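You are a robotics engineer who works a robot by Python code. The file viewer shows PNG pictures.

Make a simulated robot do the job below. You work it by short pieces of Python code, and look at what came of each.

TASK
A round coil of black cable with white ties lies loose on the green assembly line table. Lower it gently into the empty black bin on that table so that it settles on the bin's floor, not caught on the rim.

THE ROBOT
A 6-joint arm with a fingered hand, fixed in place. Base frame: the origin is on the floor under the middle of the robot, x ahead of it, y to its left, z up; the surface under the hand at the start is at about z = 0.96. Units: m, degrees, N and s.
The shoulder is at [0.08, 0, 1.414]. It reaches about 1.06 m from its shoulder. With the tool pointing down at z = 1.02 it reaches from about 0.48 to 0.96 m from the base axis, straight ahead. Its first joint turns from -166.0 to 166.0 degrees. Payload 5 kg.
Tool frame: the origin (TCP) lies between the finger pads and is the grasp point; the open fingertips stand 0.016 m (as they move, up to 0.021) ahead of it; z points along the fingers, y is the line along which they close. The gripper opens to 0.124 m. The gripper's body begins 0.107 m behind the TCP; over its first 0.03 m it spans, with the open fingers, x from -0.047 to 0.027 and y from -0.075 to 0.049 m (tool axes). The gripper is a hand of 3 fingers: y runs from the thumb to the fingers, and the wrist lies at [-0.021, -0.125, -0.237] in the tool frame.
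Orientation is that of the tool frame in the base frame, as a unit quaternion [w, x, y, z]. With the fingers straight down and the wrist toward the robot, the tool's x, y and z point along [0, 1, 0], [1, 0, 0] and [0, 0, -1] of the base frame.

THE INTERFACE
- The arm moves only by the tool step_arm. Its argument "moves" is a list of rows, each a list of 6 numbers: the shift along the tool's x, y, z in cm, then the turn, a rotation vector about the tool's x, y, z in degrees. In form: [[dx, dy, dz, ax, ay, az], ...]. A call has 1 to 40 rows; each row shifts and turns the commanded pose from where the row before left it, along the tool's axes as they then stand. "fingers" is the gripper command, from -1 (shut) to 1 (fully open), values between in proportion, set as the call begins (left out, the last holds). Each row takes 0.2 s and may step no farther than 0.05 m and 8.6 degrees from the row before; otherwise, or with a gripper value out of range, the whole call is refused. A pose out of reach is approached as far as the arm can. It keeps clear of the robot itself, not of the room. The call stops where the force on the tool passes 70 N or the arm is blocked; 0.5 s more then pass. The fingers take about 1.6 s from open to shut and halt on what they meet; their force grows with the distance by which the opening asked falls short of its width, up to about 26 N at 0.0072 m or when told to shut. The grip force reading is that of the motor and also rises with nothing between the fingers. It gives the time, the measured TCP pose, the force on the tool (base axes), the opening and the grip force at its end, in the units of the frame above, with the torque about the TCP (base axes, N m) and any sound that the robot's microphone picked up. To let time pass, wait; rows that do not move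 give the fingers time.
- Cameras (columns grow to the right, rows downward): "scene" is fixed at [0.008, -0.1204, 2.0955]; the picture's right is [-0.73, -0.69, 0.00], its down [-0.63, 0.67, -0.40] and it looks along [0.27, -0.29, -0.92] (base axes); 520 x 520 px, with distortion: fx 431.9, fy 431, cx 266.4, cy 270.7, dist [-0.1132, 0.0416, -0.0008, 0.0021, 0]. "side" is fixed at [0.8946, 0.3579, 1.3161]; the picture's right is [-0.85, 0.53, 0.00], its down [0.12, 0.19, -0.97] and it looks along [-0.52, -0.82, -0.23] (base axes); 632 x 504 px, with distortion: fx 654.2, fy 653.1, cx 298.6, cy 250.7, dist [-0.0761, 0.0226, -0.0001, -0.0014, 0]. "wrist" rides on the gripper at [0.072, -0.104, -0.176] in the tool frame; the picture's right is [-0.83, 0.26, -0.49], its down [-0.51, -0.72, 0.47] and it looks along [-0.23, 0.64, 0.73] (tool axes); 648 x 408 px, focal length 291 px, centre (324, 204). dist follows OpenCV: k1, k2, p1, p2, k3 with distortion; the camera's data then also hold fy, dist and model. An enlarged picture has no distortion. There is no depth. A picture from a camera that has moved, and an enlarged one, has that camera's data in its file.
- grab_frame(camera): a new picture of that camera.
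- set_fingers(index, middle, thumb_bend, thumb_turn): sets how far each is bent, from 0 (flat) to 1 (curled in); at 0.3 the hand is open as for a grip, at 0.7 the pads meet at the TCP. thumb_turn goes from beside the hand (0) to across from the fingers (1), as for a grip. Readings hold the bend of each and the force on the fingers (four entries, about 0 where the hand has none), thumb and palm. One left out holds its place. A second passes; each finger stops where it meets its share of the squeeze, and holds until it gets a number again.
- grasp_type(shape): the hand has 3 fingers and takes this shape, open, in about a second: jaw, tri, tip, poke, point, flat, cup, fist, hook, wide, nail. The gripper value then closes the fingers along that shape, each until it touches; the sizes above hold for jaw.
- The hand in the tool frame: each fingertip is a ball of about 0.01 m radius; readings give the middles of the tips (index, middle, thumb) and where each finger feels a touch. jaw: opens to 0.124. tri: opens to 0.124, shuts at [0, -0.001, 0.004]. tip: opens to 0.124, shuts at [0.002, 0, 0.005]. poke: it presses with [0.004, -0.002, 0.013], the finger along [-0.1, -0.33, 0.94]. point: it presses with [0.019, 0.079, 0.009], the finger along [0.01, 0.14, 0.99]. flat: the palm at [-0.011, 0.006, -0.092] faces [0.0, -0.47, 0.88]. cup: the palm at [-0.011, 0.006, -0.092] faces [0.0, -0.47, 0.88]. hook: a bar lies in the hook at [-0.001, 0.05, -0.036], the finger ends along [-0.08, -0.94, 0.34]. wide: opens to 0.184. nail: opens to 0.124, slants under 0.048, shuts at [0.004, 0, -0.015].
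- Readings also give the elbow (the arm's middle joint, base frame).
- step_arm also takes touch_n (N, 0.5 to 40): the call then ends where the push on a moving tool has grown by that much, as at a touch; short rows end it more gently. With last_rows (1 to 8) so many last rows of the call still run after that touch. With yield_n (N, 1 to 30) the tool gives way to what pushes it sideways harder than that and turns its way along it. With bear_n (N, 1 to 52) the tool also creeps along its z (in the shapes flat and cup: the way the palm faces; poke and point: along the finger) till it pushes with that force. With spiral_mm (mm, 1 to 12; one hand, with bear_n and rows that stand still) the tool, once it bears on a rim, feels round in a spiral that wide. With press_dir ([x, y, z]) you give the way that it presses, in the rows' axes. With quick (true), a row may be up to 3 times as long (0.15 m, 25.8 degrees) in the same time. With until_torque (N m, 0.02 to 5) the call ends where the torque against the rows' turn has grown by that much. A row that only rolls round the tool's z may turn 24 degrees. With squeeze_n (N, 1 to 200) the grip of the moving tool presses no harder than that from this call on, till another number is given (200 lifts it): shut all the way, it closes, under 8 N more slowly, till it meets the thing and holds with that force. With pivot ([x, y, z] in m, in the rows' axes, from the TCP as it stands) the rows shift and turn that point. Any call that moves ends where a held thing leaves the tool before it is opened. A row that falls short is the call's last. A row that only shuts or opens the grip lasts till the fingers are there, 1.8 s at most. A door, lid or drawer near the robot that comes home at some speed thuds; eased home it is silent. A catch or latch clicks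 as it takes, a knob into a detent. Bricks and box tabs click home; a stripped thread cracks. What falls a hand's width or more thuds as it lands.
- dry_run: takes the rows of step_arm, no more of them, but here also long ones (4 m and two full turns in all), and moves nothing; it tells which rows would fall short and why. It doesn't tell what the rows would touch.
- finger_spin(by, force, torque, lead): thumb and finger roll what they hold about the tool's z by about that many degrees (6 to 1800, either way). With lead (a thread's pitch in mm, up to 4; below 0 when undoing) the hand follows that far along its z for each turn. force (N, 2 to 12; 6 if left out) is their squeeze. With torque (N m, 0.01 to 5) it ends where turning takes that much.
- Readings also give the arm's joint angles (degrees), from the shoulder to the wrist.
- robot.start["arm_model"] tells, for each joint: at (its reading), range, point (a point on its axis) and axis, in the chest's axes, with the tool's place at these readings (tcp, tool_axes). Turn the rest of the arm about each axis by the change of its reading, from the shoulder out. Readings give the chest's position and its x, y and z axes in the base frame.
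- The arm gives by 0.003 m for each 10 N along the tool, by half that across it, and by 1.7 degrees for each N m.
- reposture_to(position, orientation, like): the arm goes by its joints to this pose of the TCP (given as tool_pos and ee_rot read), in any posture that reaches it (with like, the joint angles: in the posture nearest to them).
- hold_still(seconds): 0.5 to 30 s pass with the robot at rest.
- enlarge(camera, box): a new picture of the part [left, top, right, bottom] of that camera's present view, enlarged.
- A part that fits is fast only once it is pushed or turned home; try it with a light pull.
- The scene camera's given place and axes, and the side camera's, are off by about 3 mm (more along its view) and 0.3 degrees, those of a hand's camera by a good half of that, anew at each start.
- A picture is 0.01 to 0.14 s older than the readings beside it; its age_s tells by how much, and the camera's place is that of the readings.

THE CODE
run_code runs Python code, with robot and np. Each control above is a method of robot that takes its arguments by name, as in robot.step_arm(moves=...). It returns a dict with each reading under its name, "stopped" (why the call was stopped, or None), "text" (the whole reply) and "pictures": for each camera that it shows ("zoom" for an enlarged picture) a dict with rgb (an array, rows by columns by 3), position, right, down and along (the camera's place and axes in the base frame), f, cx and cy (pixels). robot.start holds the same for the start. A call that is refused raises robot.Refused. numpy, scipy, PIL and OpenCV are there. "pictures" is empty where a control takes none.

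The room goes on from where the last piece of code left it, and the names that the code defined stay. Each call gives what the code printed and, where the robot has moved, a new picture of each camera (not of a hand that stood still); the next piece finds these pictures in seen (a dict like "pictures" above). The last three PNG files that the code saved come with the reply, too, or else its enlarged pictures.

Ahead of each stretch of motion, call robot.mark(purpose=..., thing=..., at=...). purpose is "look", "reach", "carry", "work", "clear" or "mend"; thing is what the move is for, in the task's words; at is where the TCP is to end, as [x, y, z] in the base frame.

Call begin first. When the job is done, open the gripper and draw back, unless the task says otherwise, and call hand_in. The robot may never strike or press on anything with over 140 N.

Request:
begin()

```text
The code runs in /workdir/runs/start0.
time: 0.0
tool_pos: [0.0297, -0.7438, 1.2162]
ee_rot: [0.0, 0.707, 0.708, 0.001]
ft_force: [-0.6, -0.8, -0.5]
torque: [-0.02, 0.0, 0.0]
opening: 0.1237
finger_force: 0.0
shape: jaw
bend: [0.3, 0.3, 0.3, 0.97]
finger forces: [0.0, 0.1, 0.0, 0.1, 0.1, 0.1]
fingertips: [[0.0092, 0.0708, 0.0042], [-0.015, 0.0723, 0.0042], [0.0005, -0.0721, 0.0019]]
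joint angles: [102.9, 84.6, 0.0, 18.1, 38.0, -107.8, -92.5]
elbow: [-0.0132, -0.4045, 1.4165]
chest position: [-0.0, -0.0013, 1.4128]
chest axes: [[1.0, 0.0, 0.0], [0.0, 1.0, 0.0001], [0.0, -0.0001, 1.0]]
at 0 s; pictures: scene, wrist, side
```

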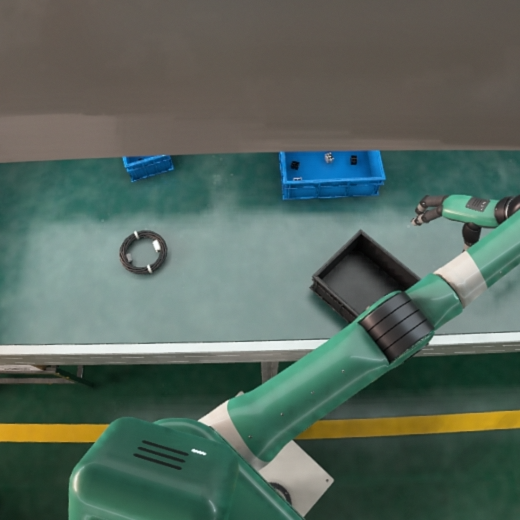

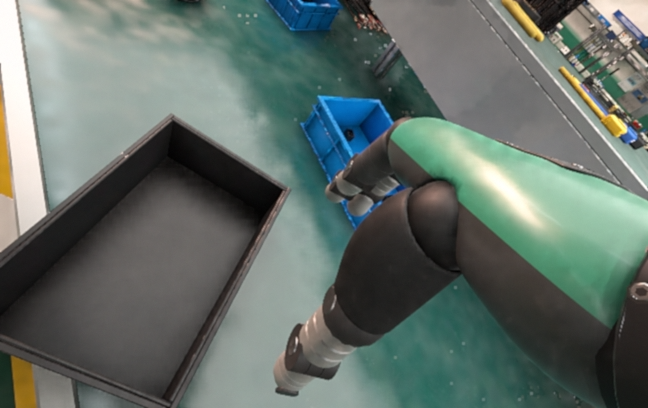

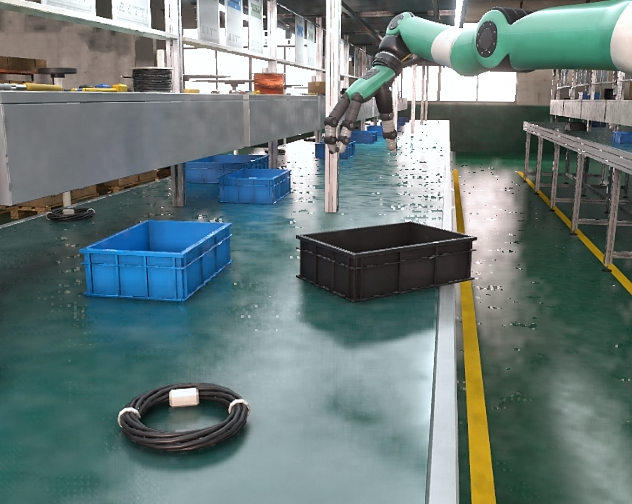

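```python
import json
s=robot.start
for k,v in s.items():
    if k not in('pictures',): print(k, v if k!='text' else '')
for c,p in s['pictures'].items():
    print(c,{k:(v if k!='rgb' else v.shape) for k,v in p.items()})
from PIL import Image
z1=robot.enlarge(camera='scene',box=[100,210,190,300])
z2=robot.enlarge(camera='side',box=[100,350,270,480])
z3=robot.enlarge(camera='scene',box=[295,210,445,360])
for z in (z1,z2,z3):
    print({k:(v if k!='rgb' else v.shape) for k,v in z['pictures']['zoom'].items()})
```

```text
stopped None
text 
time 0.0
tool_pos [0.0297, -0.7438, 1.2162]
ee_rot [0.0, 0.707, 0.708, 0.001]
ft_force [-0.6, -0.8, -0.5]
torque [-0.02, 0.0, 0.0]
opening 0.1237
finger_force 0.0
shape jaw
bend [0.3, 0.3, 0.3, 0.97]
finger forces [0.0, 0.1, 0.0, 0.1, 0.1, 0.1]
fingertips [[0.0092, 0.0708, 0.0042], [-0.015, 0.0723, 0.0042], [0.0005, -0.0721, 0.0019]]
joint angles [102.9, 84.6, 0.0, 18.1, 38.0, -107.8, -92.5]
elbow [-0.0132, -0.4045, 1.4165]
chest position [-0.0, -0.0013, 1.4128]
chest axes [[1.0, 0.0, 0.0], [0.0, 1.0, 0.0001], [0.0, -0.0001, 1.0]]
arm_model {'at': [102.92, 84.55, 0.0, 18.12, 38.02, -107.83, -92.55], 'range': [[-164.0, 164.0], [-66.0, 124.0], [0.0, 0.0], [2.0, 147.0], [-164.0, 164.0], [-115.0, 55.0], [-172.0, 172.0]], 'point': [[0.0801, 0.0002, 0.1069], [0.0801, 0.0001, 0.0002], [0.0524, -0.1207, -0.0116], [-0.0131, -0.4062, 0.0003], [-0.0407, -0.5266, -0.0125], [-0.0953, -0.7646, 0.0424], [-0.0532, -0.7646, -0.0136]], 'axis': [[0.0, -0.0001, -1.0], [-0.9747, 0.2235, 0.0], [0.0, 0.0, 0.0], [-0.9747, 0.2235, 0.0], [-0.2181, -0.9509, 0.2194], [-0.7981, 0.0444, -0.6009], [0.6015, -0.0003, -0.7989]], 'slides': [False, False, False, False, False, False, False], 'tcp': [0.0294, -0.7433, -0.1952], 'tool_axes': [[0.0001, 1.0, -0.0002], [1.0, -0.0001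, -0.0004], [-0.0004, -0.0002, -1.0]]}
scene {'position': array([ 0.008 , -0.1204,  2.0955]), 'right': array([-0.7271, -0.6865,  0.    ]), 'down': array([-0.63  ,  0.6672, -0.3974]), 'along': array([ 0.2728, -0.2889, -0.9177]), 'f': 431.9, 'cx': 266.4, 'cy': 270.7, 'fy': 431.0, 'dist': array([-0.1132,  0.0416, -0.0008,  0.0021,  0.    ]), 'model': 'radial', 'age_s': 0.133, 'rgb': (520, 520, 3)}
wrist {'position': array([-0.0752, -0.6718,  1.394 ]), 'right': array([ 0.2622, -0.83  ,  0.4922]), 'down': array([-0.7219, -0.5072, -0.4708]), 'along': array([ 0.6404, -0.2319, -0.7322]), 'f': 290.7, 'cx': 324.0, 'cy': 204.0, 'age_s': 0.104, 'rgb': (408, 648, 3)}
side {'position': array([0.8946, 0.3579, 1.3161]), 'right': array([-0.8457,  0.5337,  0.    ]), 'down': array([ 0.1213,  0.1921, -0.9739]), 'along': array([-0.5198, -0.8235, -0.2272]), 'f': 654.2, 'cx': 298.6, 'cy': 250.7, 'fy': 653.1, 'dist': array([-0.0761,  0.0226, -0.0001, -0.0014,  0.    ]), 'model': 'radial', 'age_s': 0.113, 'rgb': (504, 632, 3)}
{'position': array([ 0.008 , -0.1204,  2.0955]), 'right': array([-0.7271, -0.6865,  0.    ]), 'down': array([-0.63  ,  0.6672, -0.3974]), 'along': array([ 0.2728, -0.2889, -0.9177]), 'f': 2409.7, 'cx': 948.4, 'cy': 349.4, 'age_s': 0.133, 'rgb': (520, 520, 3)}
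{'position': array([0.8946, 0.3579, 1.3161]), 'right': array([-0.8457,  0.5337,  0.    ]), 'down': array([ 0.1213,  0.1921, -0.9739]), 'along': array([-0.5198, -0.8235, -0.2272]), 'f': 2393.9, 'cx': 736.8, 'cy': -356.9, 'age_s': 0.113, 'rgb': (504, 632, 3)}
{'position': array([ 0.008 , -0.1204,  2.0955]), 'right': array([-0.7271, -0.6865,  0.    ]), 'down': array([-0.63  ,  0.6672, -0.3974]), 'along': array([ 0.2728, -0.2889, -0.9177]), 'f': 1460.3, 'cx': -96.9, 'cy': 209.8, 'age_s': 0.133, 'rgb': (520, 520, 3)}
at 0 s; pictures: 002_zoom.png, 003_zoom.png, 004_zoom.png
```

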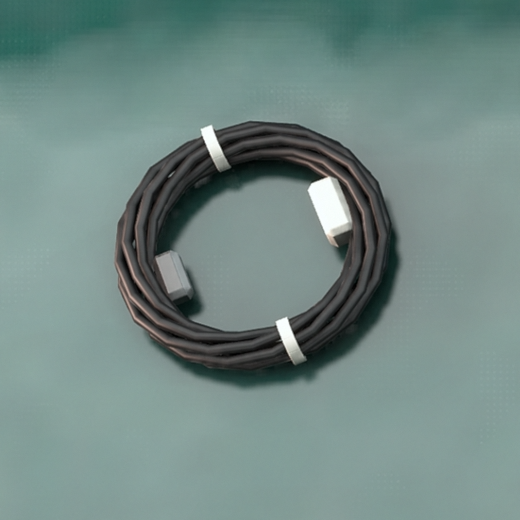

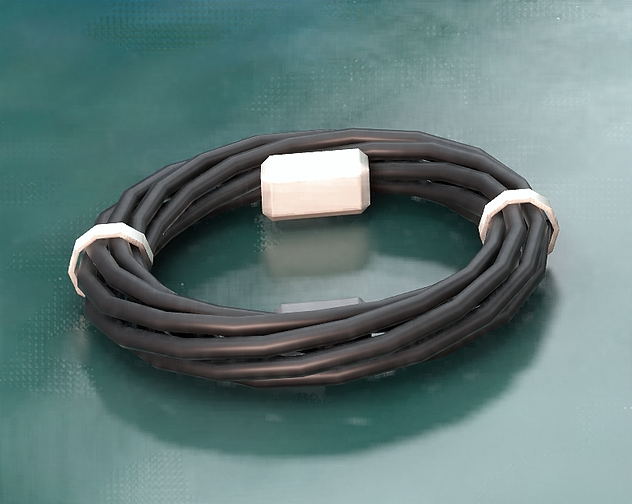

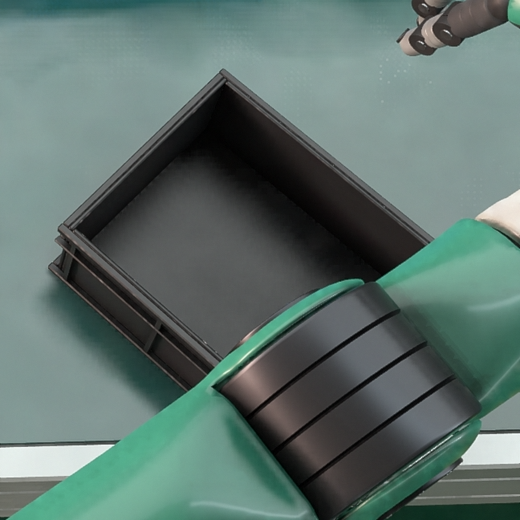

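```python
import cv2
def ray(p,u,v):
    if 'dist' in p and p['dist'] is not None:
        K=np.array([[p['f'],0,p['cx']],[0,p.get('fy',p['f']),p['cy']],[0,0,1]])
        x,y=cv2.undistortPoints(np.array([[[u,v]]],float),K,np.array(p['dist'],float))[0,0]
    else:
        x=(u-p['cx'])/p['f'];y=(v-p['cy'])/p['f']
    d=np.array(p['along'])+x*np.array(p['right'])+y*np.array(p['down'])
    return np.array(p['position']),d/np.linalg.norm(d)
def onz(p,u,v,z):
    o,d=ray(p,u,v);return o+d*(z-o[2])/d[2]
def tri(*obs):
    A=np.zeros((3,3));b=np.zeros(3);rs=[]
    for p,u,v in obs:
        o,d=ray(p,u,v);M=np.eye(3)-np.outer(d,d);A+=M;b+=M@o;rs.append((o,M))
    X=np.linalg.solve(A,b)
    return X,[np.linalg.norm(M@(X-o)) for o,M in rs]
def proj(p,X):
    X=np.atleast_2d(X)-np.array(p['position'])
    c=np.stack([X@p['right'],X@p['down'],X@p['along']],1)
    K=np.array([[p['f'],0,p['cx']],[0,p.get('fy',p['f']),p['cy']],[0,0,1]])
    d=np.array(p['dist'],float) if 'dist' in p else np.zeros(5)
    return cv2.projectPoints(c,np.zeros(3),np.zeros(3),K,d)[0][:,0]
np.set_printoptions(precision=4,suppress=True)
Z1=z1['pictures']['zoom'];Z2=z2['pictures']['zoom'];Z3=z3['pictures']['zoom']
print('tie A top',tri((Z1,215,145),(Z2,112,228)))
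print('tie B top',tri((Z1,290,340),(Z2,520,193)))
print('plug top',tri((Z1,328,205),(Z2,316,155)))
z4=robot.enlarge(camera='side',box=[285,190,485,330]);Z4=z4['pictures']['zoom']
S=robot.start['pictures']
Image.fromarray(S['wrist']['rgb']).resize((1296,816),Image.LANCZOS).save('w.png')
Image.fromarray(Z4['rgb']).resize((1264,1008),Image.LANCZOS).save('z4.png')
```

```text
tie A top (array([ 0.7003, -0.2939,  0.9828]), [np.float64(0.002983759547227233), np.float64(0.0029837595472272716)])
tie B top (array([ 0.5867, -0.2488,  0.983 ]), [np.float64(0.003499994552831363), np.float64(0.0034999945528313074)])
plug top (array([ 0.6295, -0.3109,  0.9824]), [np.float64(0.001760494547583875), np.float64(0.0017604945475838151)])
at 0 s; pictures: w.png, z4.png
```

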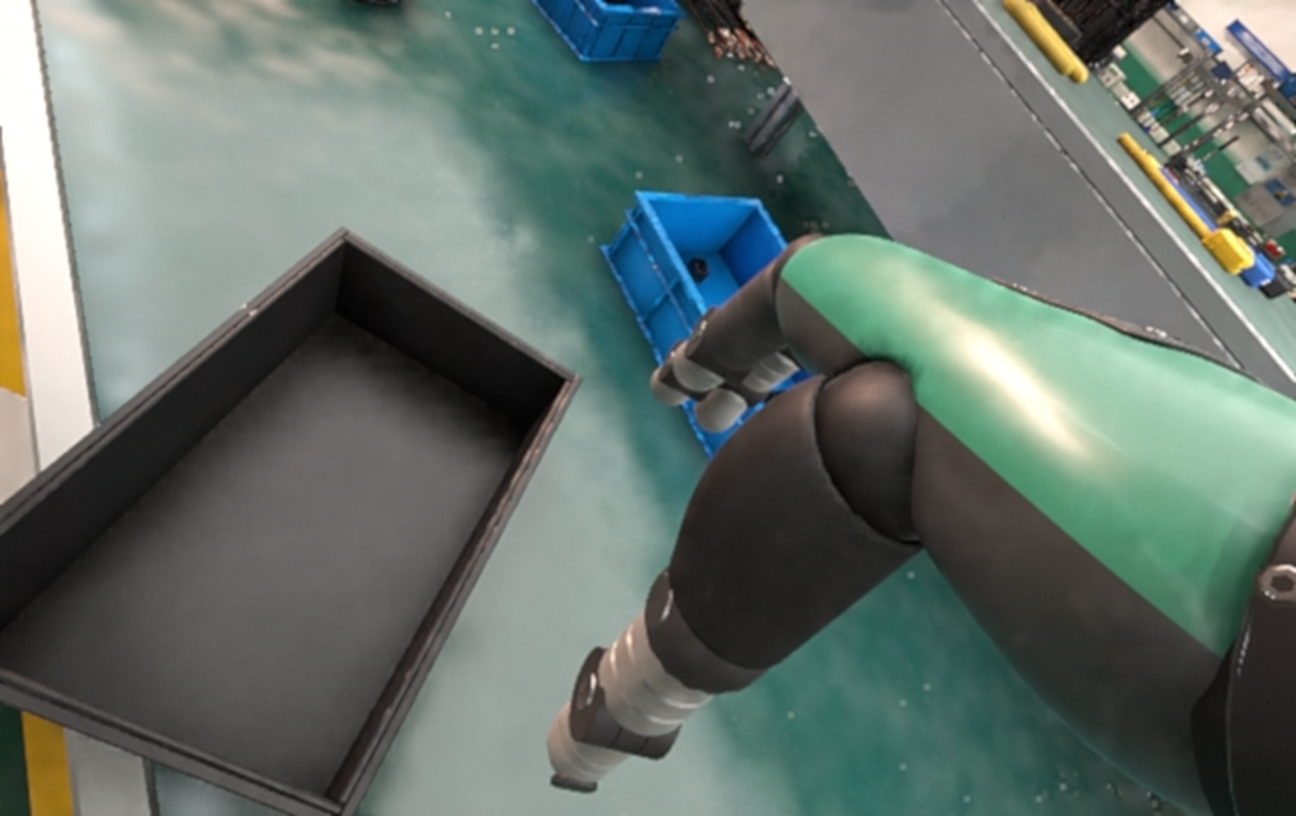

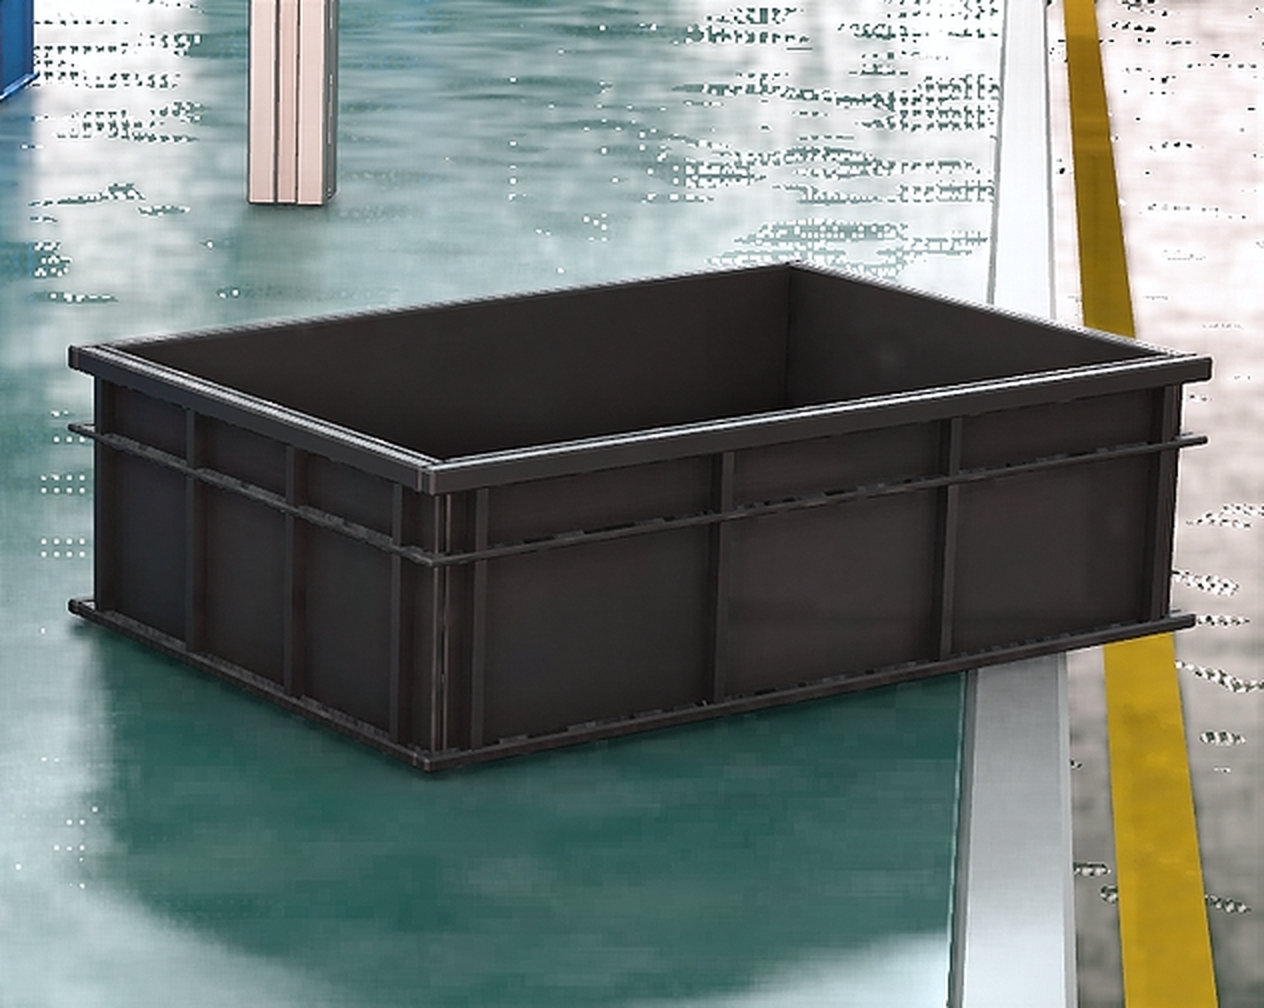

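```python
W=S['wrist']
c1=tri((Z3,223,69),(Z4,70/2,347/2),(W,581/2,379/2));print(c1)
c2=tri((Z3,57,229),(Z4,432/2,466/2),(W,344/2,227/2));print(c2)
c3=tri((Z4,793/2,261/2),(W,347/2,822/2));print(c3)
print('c2 bottom',tri((Z3,48,268),(Z4,428/2,771/2)))
for z in (1.05,1.06,1.065):
    print(z,onz(Z4,1212/2,358/2,z),onz(Z4,793/2,261/2,z))
print('floor corner',tri((Z3,208,133),(W,520/2,425/2)))
for z in (0.96,0.965):
    print('floor',[onz(W,u/2,v/2,z) for u,v in [(336,312),(520,427),(325,795)]])
# coil outline
pts=[(255,121),(310,129),(350,151),(380,185),(393,235),(384,285),(355,325),(310,355),(260,369),(200,363),(150,338),(122,295),(115,260),(120,215),(150,167),(190,137)]
ins=[(255,162),(295,166),(350,250),(338,285),(300,315),(240,331),(200,325),(160,245),(172,208),(200,185)]
from scipy.optimize import least_squares
for P in (pts,ins):
  for z in (0.97,0.975):
    Q=np.array([onz(Z1,u,v,z) for u,v in P])[:,:2]
    r=least_squares(lambda a:np.linalg.norm(Q-a[:2],axis=1)-a[2],[.64,-.27,.06]);print(z,r.x,np.abs(r.fun).max())
print('grey plug',onz(Z1,172,275,0.975),'white',onz(Z1,330,210,0.975))
for u,v in [(70,275),(557,230),(310,386),(330,128)]: print(onz(Z2,u,v,0.97))
# shelf
for u,v in [(0,163),(250,152),(519,150)]:
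    for z in (1.1,1.2,1.3): print(u,v,z,onz(S['scene'],u,v,z))
```

```text
(array([ 0.2166, -0.7217,  1.0492]), [np.float64(0.0020966696423042495), np.float64(0.002445300900636001), np.float64(0.0005979261744273776)])
(array([ 0.2224, -0.5233,  1.0503]), [np.float64(0.003705880266072312), np.float64(0.003111046643006055), np.float64(0.001598794461037225)])
(array([-0.0777, -0.7142,  1.0503]), [np.float64(5.5619321362962666e-05), np.float64(5.561932136300921e-05)])
c2 bottom (array([ 0.2224, -0.5227,  0.9636]), [np.float64(0.0021055221316589445), np.float64(0.0021055221316587224)])
1.05 [-0.078  -0.5196  1.05  ] [-0.0789 -0.7155  1.05  ]
1.06 [-0.0414 -0.4867  1.06  ] [-0.0424 -0.6752  1.06  ]
1.065 [-0.0232 -0.4702  1.065 ] [-0.0241 -0.655   1.065 ]
floor corner (array([ 0.2001, -0.7035,  0.9758]), [np.float64(0.0004699672647792924), np.float64(0.0004699672647794246)])
floor [array([ 0.2172, -0.5314,  0.96  ]), array([ 0.2083, -0.7051,  0.96  ]), array([-0.0705, -0.7075,  0.96  ])]
floor [array([ 0.2138, -0.533 ,  0.965 ]), array([ 0.205 , -0.7048,  0.965 ]), array([-0.0706, -0.7071,  0.965 ])]
0.97 [ 0.6462 -0.271   0.0721] 0.002163034780111081
0.975 [ 0.6434 -0.2704  0.0718] 0.002153425588605179
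0.97 [ 0.6443 -0.2704  0.0494] 0.0013098990265914545
0.975 [ 0.6415 -0.2697  0.0492] 0.0013040795031683955
grey plug [ 0.6596 -0.2297  0.975 ] white [ 0.629  -0.3099  0.975 ]
[ 0.7143 -0.3006  0.97  ]
[ 0.5778 -0.2486  0.97  ]
[ 0.678  -0.2037  0.97  ]
[ 0.608  -0.3558  0.97  ]
0 163 1.1 [ 1.121  -0.1428  1.1   ]
0 163 1.2 [ 1.0092 -0.1405  1.2   ]
0 163 1.3 [ 0.8974 -0.1383  1.3   ]
250 152 1.1 [ 0.5945 -0.6725  1.1   ]
250 152 1.2 [ 0.5356 -0.617   1.2   ]
250 152 1.3 [ 0.4767 -0.5616  1.3   ]
519 150 1.1 [ 0.0255 -1.2385  1.1   ]
519 150 1.2 [ 0.0238 -1.1262  1.2   ]
519 150 1.3 [ 0.022  -1.0139  1.3   ]
at 0 s; pictures: none, as the robot has not moved
```

```python
from scipy.spatial.transform import Rotation as Ro, Slerp
# shelf's lower front edge: intersection of two view planes
def plane(p,a,b):
    o,d1=ray(p,*a);_,d2=ray(p,*b);n=np.cross(d1,d2);n/=np.linalg.norm(n);return n,n@o
n1,k1=plane(S['scene'],(0,163),(519,150))
for uv in [(12,204),(165,165),(247,146)]:
    o,d=ray(S['side'],*uv);t=(k1-n1@o)/(n1@d);X=o+t*d;print('shelf edge',X,X[:2]@[0.686,-0.727])
def Rq(q): return Ro.from_quat([q[1],q[2],q[3],q[0]])
def Rdown(th):
    t=np.radians(th);y=np.array([np.cos(t),np.sin(t),0]);z=np.array([0,0,-1.]);return Ro.from_matrix(np.stack([np.cross(y,z),y,z],1))
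def rows_from(p0,R0,poses):
    rows=[];p,R=np.array(p0,float),R0
    for q,Q in poses:
        rows.append([float(x) for x in np.r_[R.inv().apply(np.array(q)-p)*100,(R.inv()*Q).as_rotvec(degrees=True)]]);p,R=np.array(q,float),Q
    return rows
p0=np.array(s['tool_pos']);R0=Rq(s['ee_rot'])
C=np.array([0.643,-0.271]);th=-22;u=np.array([np.cos(np.radians(th)),np.sin(np.radians(th))])
G=C-0.0605*u;print(G)
Bc=np.array([0.09,-0.62]);B=Bc-0.0605*u
poses=[([*G,1.07],Rdown(th)),([*G,0.98],Rdown(th)),([*G,1.13],Rdown(th)),([*B,1.13],Rdown(th)),([*B,0.98],Rdown(th)),([*B,1.2],Rdown(th))]
r=robot.dry_run(moves=rows_from(p0,R0,poses));print(r['text'])
# joint angles along the way, from the arm model
am=s['arm_model']
def fk(q):
    R=Ro.identity();t=np.zeros(3)
    for i in range(7):
        a=np.array(am['axis'][i]);
        if np.linalg.norm(a)<.5: continue
        Ri=Ro.from_rotvec(a/np.linalg.norm(a)*np.radians(q[i]-am['at'][i]));pt=np.array(am['point'][i])
        t=t+R.apply(pt-Ri.apply(pt));R=R*Ri
    return R.apply(am['tcp'])+t+np.array(s['chest position']),R*Ro.from_matrix(np.array(am['tool_axes']).T)
def ik(p,R,q0):
    def f(q):
        a,b=fk(q);return np.r_[a-p,0.3*(b*R.inv()).as_rotvec(),1e-3*q[2]]
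    return least_squares(f,q0).x
q=np.array(am['at'])
for p,R in poses:
    q=ik(np.array(p),R,q);print(np.round(p,3),np.round(q,1))
```

```text
shelf edge [ 0.7953 -0.3378  1.2146] 0.791160002353848
shelf edge [ 0.5337 -0.5961  1.2176] 0.799463801383391
shelf edge [ 0.233  -0.8975  1.217 ] 0.8123245256195558
[ 0.5869 -0.2483]
would fall short: row 1, 2, 3, 4, 5, 6 (row 1: joint 5 at its end (1 is at the shoulder); short by 0.735 m and 22.0 degrees; no clear posture reaches the last pose from here; it does with the tool turned by [-11.0, -28.0, 0.0] degrees about the base axes)
fingertips at the last pose, as now bent (base frame): [[0.103, -0.615, 1.198], [0.094, -0.639, 1.197], [-0.033, -0.57, 1.2]]
[ 0.587 -0.248  1.07 ] [  29.9   21.     0.   121.4    4.9 -105.6   -5. ]
[ 0.587 -0.248  0.98 ] [ 29.9  12.8   0.  116.1   4.7 -92.2  -6.1]
[ 0.587 -0.248  1.13 ] [  29.9   27.9    0.   123.2    5.2 -114.2   -4.2]
[ 0.034 -0.597  1.13 ] [ 106.6   42.2   -0.    93.4   45.  -122.1  -55.3]
[ 0.034 -0.597  0.98 ] [ 106.6   31.5    0.    86.5   39.3 -109.   -68.4]
[ 0.034 -0.597  1.2  ] [ 106.6   48.8    0.    93.7   48.4 -126.8  -49.2]
at 0 s; pictures: scene, wrist, side
```

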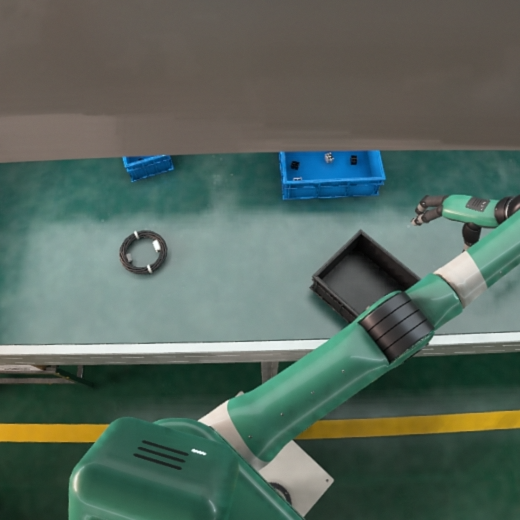

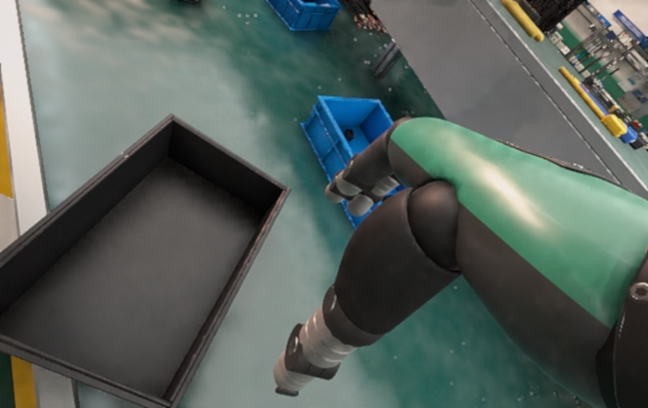

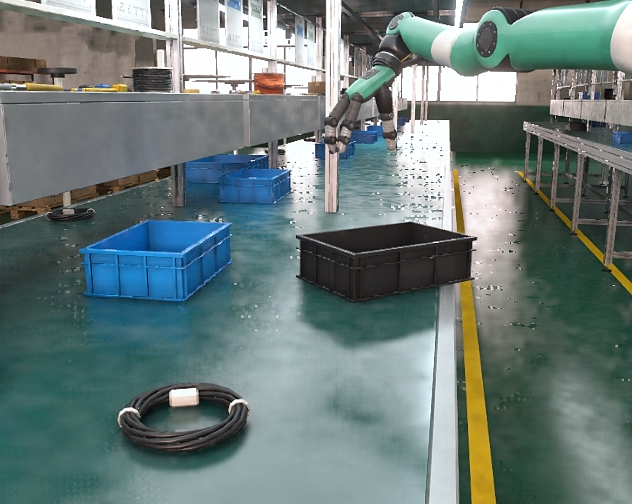

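```python
def U(th): return np.array([np.cos(np.radians(th)),np.sin(np.radians(th))])
for side in (1,-1):
  for th in (-22,0):
    G=C+side*0.0605*U(th)
    print('pick',side,th,G,[round(ik(np.array([*G,z]),Rdown(th),np.array([30,20,0,120,5,-100,-5.]))[5],1) for z in (0.98,1.05,1.11,1.15)])
  for th in (0,-15,-22,-30,-45):
    for bx in (0.03,0.07,0.11):
      B=np.array([bx,-0.62])+side*0.0605*U(th)
      print('place',side,th,bx,B,[round(ik(np.array([*B,z]),Rdown(th),np.array([100,40,0,90,40,-110,-60.]))[5],1) for z in (0.98,1.05,1.11,1.15,1.2)])
```

```text
pick 1 -22 [ 0.6991 -0.2937] [np.float64(-84.1), np.float64(-93.0), np.float64(-100.1), np.float64(-104.5)]
pick 1 0 [ 0.7035 -0.271 ] [np.float64(-86.7), np.float64(-95.0), np.float64(-101.7), np.float64(-105.8)]
place 1 0 0.03 [ 0.0905 -0.62  ] [np.float64(-113.3), np.float64(-119.5), np.float64(-124.1), np.float64(-126.8), np.float64(-129.7)]
place 1 0 0.07 [ 0.1305 -0.62  ] [np.float64(-111.7), np.float64(-118.0), np.float64(-122.7), np.float64(-125.4), np.float64(-128.4)]
place 1 0 0.11 [ 0.1705 -0.62  ] [np.float64(-109.9), np.float64(-116.3), np.float64(-121.0), np.float64(-123.8), np.float64(-126.8)]
place 1 -15 0.03 [ 0.0884 -0.6357] [np.float64(-106.3), np.float64(-112.8), np.float64(-117.7), np.float64(-120.6), np.float64(-123.8)]
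place 1 -15 0.07 [ 0.1284 -0.6357] [np.float64(-104.8), np.float64(-111.4), np.float64(-116.4), np.float64(-119.3), np.float64(-122.6)]
place 1 -15 0.11 [ 0.1684 -0.6357] [np.float64(-103.1), np.float64(-109.8), np.float64(-114.9), np.float64(-117.9), np.float64(-121.3)]
place 1 -22 0.03 [ 0.0861 -0.6427] [np.float64(-103.2), np.float64(-109.8), np.float64(-114.9), np.float64(-117.9), np.float64(-121.3)]
place 1 -22 0.07 [ 0.1261 -0.6427] [np.float64(-101.8), np.float64(-108.5), np.float64(-113.7), np.float64(-116.8), np.float64(-120.3)]
place 1 -22 0.11 [ 0.1661 -0.6427] [np.float64(-100.1), np.float64(-107.0), np.float64(-112.3), np.float64(-115.5), np.float64(-119.0)]
place 1 -30 0.03 [ 0.0824 -0.6502] [np.float64(-99.8), np.float64(-106.6), np.float64(-111.9), np.float64(-115.1), np.float64(-118.7)]
place 1 -30 0.07 [ 0.1224 -0.6502] [np.float64(-98.4), np.float64(-105.4), np.float64(-110.9), np.float64(-114.2), np.float64(-117.8)]
place 1 -30 0.11 [ 0.1624 -0.6502] [np.float64(-96.9), np.float64(-104.0), np.float64(-109.6), np.float64(-113.0), np.float64(-116.8)]
place 1 -45 0.03 [ 0.0728 -0.6628] [np.float64(-93.9), np.float64(-101.3), np.float64(-107.2), np.float64(-110.7), np.float64(-114.8)]
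place 1 -45 0.07 [ 0.1128 -0.6628] [np.float64(-92.8), np.float64(-100.4), np.float64(-106.4), np.float64(-110.0), np.float64(-114.2)]
place 1 -45 0.11 [ 0.1528 -0.6628] [np.float64(-91.5), np.float64(-99.3), np.float64(-105.4), np.float64(-109.1), np.float64(-113.4)]
pick -1 -22 [ 0.5869 -0.2483] [np.float64(-92.2), np.float64(-102.7), np.float64(-111.4), np.float64(-117.0)]
pick -1 0 [ 0.5825 -0.271 ] [np.float64(-95.7), np.float64(-105.0), np.float64(-112.5), np.float64(-117.3)]
place -1 0 0.03 [-0.0305 -0.62  ] [np.float64(-116.0), np.float64(-122.3), np.float64(-126.9), np.float64(-129.5), np.float64(-132.3)]
place -1 0 0.07 [ 0.0095 -0.62  ] [np.float64(-115.5), np.float64(-121.7), np.float64(-126.3), np.float64(-128.9), np.float64(-131.7)]
place -1 0 0.11 [ 0.0495 -0.62  ] [np.float64(-114.6), np.float64(-120.8), np.float64(-125.4), np.float64(-128.0), np.float64(-130.9)]
place -1 -15 0.03 [-0.0284 -0.6043] [np.float64(-112.5), np.float64(-118.8), np.float64(-123.4), np.float64(-126.1), np.float64(-129.1)]
place -1 -15 0.07 [ 0.0116 -0.6043] [np.float64(-111.6), np.float64(-118.0), np.float64(-122.7), np.float64(-125.5), np.float64(-128.5)]
place -1 -15 0.11 [ 0.0516 -0.6043] [np.float64(-110.5), np.float64(-116.9), np.float64(-121.7), np.float64(-124.6), np.float64(-127.7)]
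place -1 -22 0.03 [-0.0261 -0.5973] [np.float64(-110.5), np.float64(-116.9), np.float64(-121.7), np.float64(-124.6), np.float64(-127.7)]
place -1 -22 0.07 [ 0.0139 -0.5973] [np.float64(-109.5), np.float64(-116.1), np.float64(-121.0), np.float64(-123.9), np.float64(-127.1)]
place -1 -22 0.11 [ 0.0539 -0.5973] [np.float64(-108.3), np.float64(-115.0), np.float64(-120.1), np.float64(-123.1), np.float64(-126.4)]
place -1 -30 0.03 [-0.0224 -0.5897] [np.float64(-108.0), np.float64(-114.7), np.float64(-119.8), np.float64(-122.8), np.float64(-126.2)]
place -1 -30 0.07 [ 0.0176 -0.5897] [np.float64(-107.0), np.float64(-113.8), np.float64(-119.1), np.float64(-122.3), np.float64(-125.8)]
place -1 -30 0.11 [ 0.0576 -0.5897] [np.float64(-105.8), np.float64(-112.8), np.float64(-118.2), np.float64(-121.5), np.float64(-125.2)]
place -1 -45 0.03 [-0.0128 -0.5772] [np.float64(-103.2), np.float64(-110.6), np.float64(-116.5), np.float64(-120.1), np.float64(-124.1)]
place -1 -45 0.07 [ 0.0272 -0.5772] [np.float64(-102.1), np.float64(-109.9), np.float64(-116.0), np.float64(-119.7), np.float64(-124.0)]
place -1 -45 0.11 [ 0.0672 -0.5772] [np.float64(-100.9), np.float64(-108.9), np.float64(-115.3), np.float64(-119.2), np.float64(-123.6)]
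at 0 s; pictures: none, as the robot has not moved
```

```python
INW=np.array([0.686,-0.727])
def bez(P,t):
    P=[np.array(p,float) for p in P]
    while len(P)>1: P=[(1-t)*a+t*b for a,b in zip(P,P[1:])]
    return P[0]
def sample(P,step=0.045,ramp=3):
    # Bezier over [x,y,z,yaw,tilt], even steps with a soft start and end
    T=np.linspace(0,1,600);X=np.array([bez(P,t) for t in T]);L=np.r_[0,np.cumsum(np.linalg.norm(np.diff(X[:,:3],axis=0),axis=1))]
    for n in range(2,41):
        w=np.array([min(1,(i+1)/(ramp+.5),(n-i)/(ramp+.5)) for i in range(n)])
        if L[-1]/w.sum()*w.max()<=step: break
    S_=np.cumsum(w)/w.sum()*L[-1]
    return [bez(P,np.interp(x,L,T)) for x in S_]
def pose(v):
    R=Rdown(v[3])
    if len(v)>4 and v[4]:
        rad=np.array([v[0]-0.08,v[1],0]);rad/=np.linalg.norm(rad)
        R=Ro.from_rotvec(np.cross([0,0,-1.],rad)*np.radians(v[4]))*R
    return np.array(v[:3]),R
def check(V,q):
    for v in V:
        p,R=pose(v);q=ik(p,R,q)
        pts=p+R.apply([[-0.037,0.075,-0.03],[-0.047,0.06,-0.11]])
        print(np.round(v,3),np.round(q[[0,1,3,4,5,6]],0),'hand inward',np.round(pts[:,:2]@INW,3),np.round(pts[:,2],2))
    return q
G=C+0.0605*U(-22)
P=[[*p0,0,0],[0.22,-0.68,1.13,-22,0],[0.50,-0.46,1.11,-22,0],[G[0]-0.02,G[1]-0.01,1.11,-22,0],[*G,1.04,-22,0]]
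V=sample(P);q=check(V,np.array(am['at']))
rows=rows_from(p0,R0,[pose(v) for v in V])
print(len(rows),robot.dry_run(moves=rows)['text'])
```

```text
[ 0.04  -0.74   1.211 -1.206  0.   ] [ 102.   78.   31.   39. -112.  -87.] hand inward [0.645 0.641] [1.24 1.32]
[ 0.062 -0.732  1.203 -3.411  0.   ] [ 101.   72.   42.   41. -114.  -80.] hand inward [0.654 0.65 ] [1.23 1.31]
[ 0.094 -0.718  1.191 -6.276  0.   ] [  99.   66.   54.   42. -115.  -73.] hand inward [0.667 0.662] [1.22 1.3 ]
[ 0.131 -0.699  1.179 -9.071  0.   ] [  96.   60.   65.   42. -116.  -65.] hand inward [0.68  0.675] [1.21 1.29]
[  0.168  -0.679   1.169 -11.396   0.   ] [  93.   55.   74.   41. -116.  -59.] hand inward [0.692 0.685] [1.2  1.28]
[  0.205  -0.658   1.16  -13.343   0.   ] [  90.   51.   81.   40. -115.  -54.] hand inward [0.702 0.695] [1.19 1.27]
[  0.241  -0.636   1.152 -14.98    0.   ] [  87.   47.   87.   39. -115.  -49.] hand inward [0.71  0.703] [1.18 1.26]
[  0.277  -0.612   1.145 -16.359   0.   ] [  83.   44.   92.   37. -115.  -44.] hand inward [0.718 0.71 ] [1.18 1.26]
[  0.312  -0.589   1.139 -17.519   0.   ] [  79.   42.   97.   35. -114.  -40.] hand inward [0.725 0.717] [1.17 1.25]
[  0.347  -0.564   1.133 -18.494   0.   ] [  75.   39.  100.   33. -113.  -36.] hand inward [0.732 0.723] [1.16 1.24]
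[  0.382  -0.539   1.128 -19.307   0.   ] [  71.   37.  103.   31. -112.  -33.] hand inward [0.738 0.729] [1.16 1.24]
[  0.417  -0.514   1.123 -19.981   0.   ] [  67.   35.  106.   28. -111.  -29.] hand inward [0.743 0.734] [1.15 1.23]
[  0.451  -0.488   1.118 -20.532   0.   ] [  62.   34.  108.   25. -110.  -26.] hand inward [0.748 0.739] [1.15 1.23]
[  0.485  -0.462   1.113 -20.975   0.   ] [  57.   33.  109.   22. -109.  -23.] hand inward [0.753 0.743] [1.14 1.22]
[  0.519  -0.436   1.109 -21.323   0.   ] [  52.   32.  109.   19. -108.  -20.] hand inward [0.757 0.747] [1.14 1.22]
[  0.553  -0.409   1.104 -21.587   0.   ] [  48.   32.  109.   16. -106.  -17.] hand inward [0.761 0.751] [1.13 1.21]
[  0.586  -0.383   1.098 -21.777   0.   ] [  43.   32.  108.   13. -104.  -14.] hand inward [0.764 0.755] [1.13 1.21]
[  0.62   -0.356   1.09  -21.903   0.   ] [  38.   32.  106.   10. -102.  -11.] hand inward [0.767 0.758] [1.12 1.2 ]
[  0.652  -0.33    1.08  -21.973   0.   ] [ 34.  32. 103.   7. -99.  -8.] hand inward [0.771 0.761] [1.11 1.19]
[  0.679  -0.308   1.066 -21.997   0.   ] [ 31.  32. 101.   5. -96.  -6.] hand inward [0.773 0.764] [1.1  1.18]
[  0.694  -0.297   1.051 -22.      0.   ] [ 29.  32.  98.   4. -93.  -5.] hand inward [0.776 0.766] [1.08 1.16]
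[  0.699  -0.294   1.04  -22.      0.   ] [ 28.  31.  97.   4. -92.  -5.] hand inward [0.777 0.767] [1.07 1.15]
22 every row is in reach
fingertips at the last pose, as now bent (base frame): [[0.768, -0.313, 1.036], [0.76, -0.336, 1.035], [0.632, -0.267, 1.038]]
at 0 s; pictures: scene, wrist, side
```

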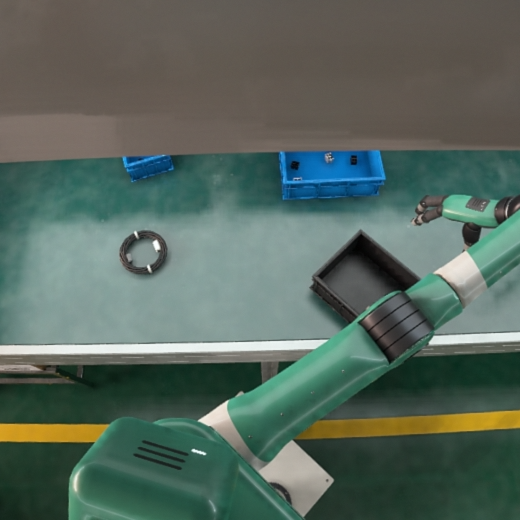

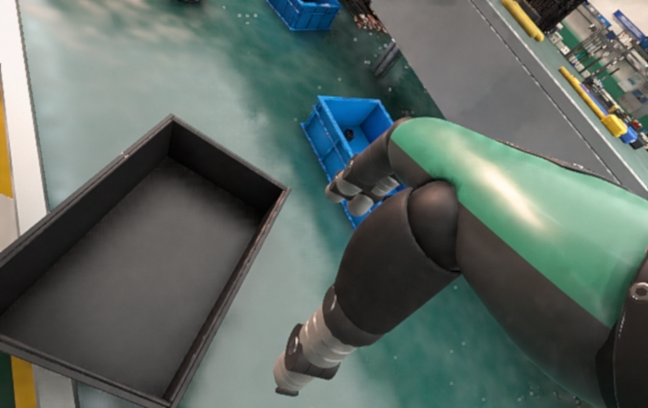

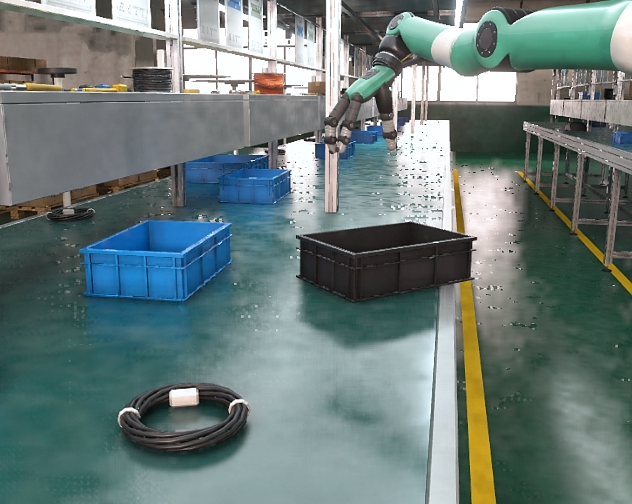

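```python
P=[[*p0,0,0],[0.20,-0.68,1.12,-32,5],[0.48,-0.45,1.09,-22,3],[G[0]-0.03,G[1]-0.01,1.09,-22,0],[*G,1.03,-22,0]]
V=sample(P);q=check(V,np.array(am['at']))
rows=rows_from(p0,R0,[pose(v) for v in V])
d=robot.dry_run(moves=rows)['text'];print(d)
if d.startswith('every row'):
    robot.mark(purpose='reach',thing='coil of black cable',at=[float(G[0]),float(G[1]),0.98])
    r=robot.step_arm(moves=rows,fingers=-0.1);print(r['text'])
    cp,cR=pose(V[-1])
```

```text
[ 0.04  -0.74   1.211 -1.838  0.287] [ 102.   77.   33.   40. -112.  -86.] hand inward [0.644 0.641] [1.24 1.32]
[ 0.06  -0.731  1.2   -5.095  0.79 ] [ 101.   70.   46.   41. -114.  -78.] hand inward [0.653 0.648] [1.23 1.31]
[ 0.091 -0.716  1.187 -9.109  1.4  ] [  99.   63.   59.   42. -114.  -70.] hand inward [0.664 0.657] [1.22 1.3 ]
[  0.127  -0.696   1.173 -12.767   1.935] [  97.   57.   71.   41. -114.  -63.] hand inward [0.675 0.666] [1.2  1.28]
[  0.163  -0.675   1.161 -15.588   2.321] [  94.   51.   80.   41. -114.  -56.] hand inward [0.685 0.674] [1.19 1.27]
[  0.198  -0.653   1.15  -17.764   2.588] [  91.   47.   87.   39. -113.  -51.] hand inward [0.693 0.682] [1.18 1.26]
[  0.233  -0.63    1.141 -19.434   2.758] [  88.   43.   93.   38. -113.  -47.] hand inward [0.7   0.688] [1.17 1.25]
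[  0.268  -0.606   1.133 -20.699   2.846] [  84.   40.   98.   36. -112.  -42.] hand inward [0.707 0.694] [1.17 1.25]
[  0.303  -0.582   1.126 -21.635   2.864] [  80.   37.  102.   34. -111.  -39.] hand inward [0.713 0.7  ] [1.16 1.24]
[  0.338  -0.557   1.119 -22.301   2.82 ] [  76.   35.  106.   32. -110.  -35.] hand inward [0.719 0.705] [1.15 1.23]
[  0.372  -0.532   1.113 -22.746   2.723] [  72.   33.  109.   29. -109.  -32.] hand inward [0.724 0.711] [1.15 1.23]
[  0.407  -0.506   1.107 -23.009   2.577] [  67.   31.  111.   27. -108.  -28.] hand inward [0.729 0.716] [1.14 1.22]
[  0.441  -0.481   1.102 -23.123   2.386] [  62.   30.  112.   24. -107.  -25.] hand inward [0.734 0.721] [1.14 1.21]
[  0.475  -0.455   1.097 -23.116   2.156] [  58.   29.  113.   21. -106.  -22.] hand inward [0.739 0.726] [1.13 1.21]
[  0.509  -0.429   1.092 -23.016   1.888] [  53.   28.  112.   18. -105.  -20.] hand inward [0.744 0.732] [1.12 1.2 ]
[  0.544  -0.404   1.086 -22.846   1.586] [  48.   28.  112.   15. -103.  -17.] hand inward [0.749 0.737] [1.12 1.2 ]
[  0.578  -0.378   1.08  -22.632   1.254] [  43.   28.  110.   12. -102.  -14.] hand inward [0.754 0.743] [1.11 1.19]
[  0.612  -0.353   1.073 -22.399   0.894] [  38.   29.  108.   10. -100.  -11.] hand inward [0.759 0.748] [1.1  1.18]
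[  0.646  -0.328   1.064 -22.182   0.516] [ 34.  30. 104.   7. -97.  -9.] hand inward [0.765 0.754] [1.1  1.17]
[  0.675  -0.308   1.053 -22.045   0.198] [ 31.  30. 101.   5. -95.  -7.] hand inward [0.77 0.76] [1.08 1.16]
[  0.692  -0.297   1.04  -22.003   0.032] [ 29.  31.  98.   4. -92.  -5.] hand inward [0.774 0.765] [1.07 1.15]
[  0.699  -0.294   1.03  -22.      0.   ] [ 28.  31.  97.   4. -90.  -5.] hand inward [0.777 0.767] [1.06 1.14]
every row is in reach
fingertips at the last pose, as now bent (base frame): [[0.768, -0.313, 1.026], [0.76, -0.337, 1.025], [0.632, -0.268, 1.029]]
time: 4.9
tool_pos: [0.6988, -0.2928, 1.0303]
ee_rot: [-0.001, 0.83, 0.558, -0.003]
ft_force: [0.1, 1.1, 0.4]
torque: [-0.01, 0.0, 0.01]
opening: 0.0556
finger_force: 0.0
shape: jaw
bend: [0.52, 0.52, 0.51, 1.0]
finger forces: [0.0, 0.1, 0.1, 0.1, 0.0, 0.0]
fingertips: [[0.008, 0.0373, 0.0054], [-0.0149, 0.0385, 0.0052], [-0.0011, -0.0383, 0.003]]
joint angles: [28.1, 30.8, 0.0, 96.5, 3.4, -90.7, -4.9]
elbow: [0.2979, -0.1163, 1.0757]
joints allow a turn about the tool's z of: [90.0, -110.0]
chest position: [0.0001, -0.0012, 1.4128]
chest axes: [[1.0, 0.0, 0.0], [0.0, 1.0, 0.0], [0.0, 0.0, 1.0]]
at 5 s; pictures: scene, wrist, side
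```

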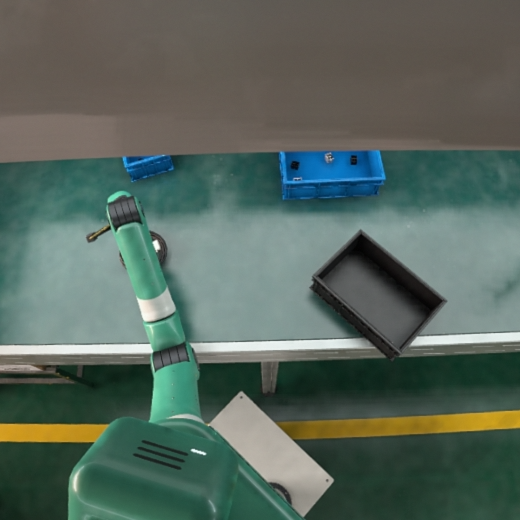

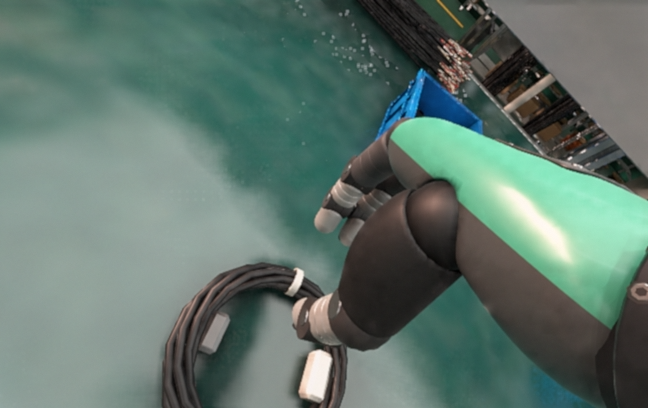

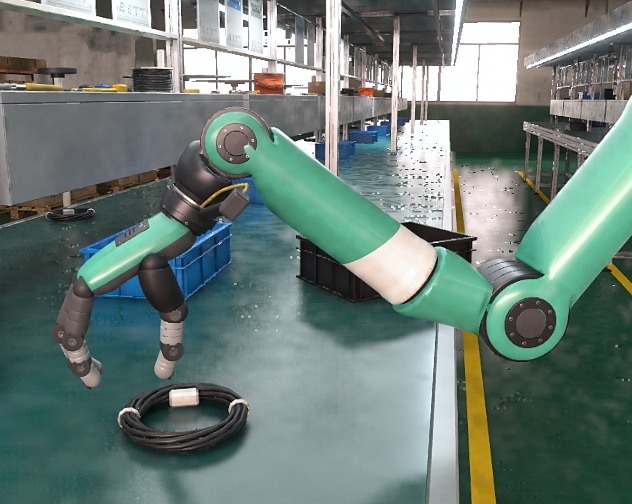

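```python
W2=seen['wrist']
zw=robot.enlarge(camera='wrist',box=[150,240,390,408])['pictures']['zoom']
zb=robot.enlarge(camera='scene',box=[300,218,455,373])['pictures']['zoom']
def overlay(p,pts,name,sc=2):
    im=cv2.resize(np.ascontiguousarray(p['rgb']),None,fx=sc,fy=sc,interpolation=cv2.INTER_CUBIC)
    for X,col in pts:
        for u_,v_ in proj(p,np.array(X,float)): cv2.circle(im,(int((u_+.5)*sc),int((v_+.5)*sc)),2,col,-1)
    Image.fromarray(im).save(name)
def ring(c,rad,z): return [[c[0]+rad*np.cos(a),c[1]+rad*np.sin(a),z] for a in np.linspace(0,2*np.pi,60)]
overlay(zw,[(ring(C,0.072,0.972),(255,0,0)),(ring(C,0.049,0.972),(255,255,0)),([[*G,0.983]],(0,0,255))],'ow.png')
Image.fromarray(zb['rgb']).resize((1040,1040),Image.LANCZOS).save('zb.png')
```

```text
at 5 s; pictures: ow.png, zb.png
```

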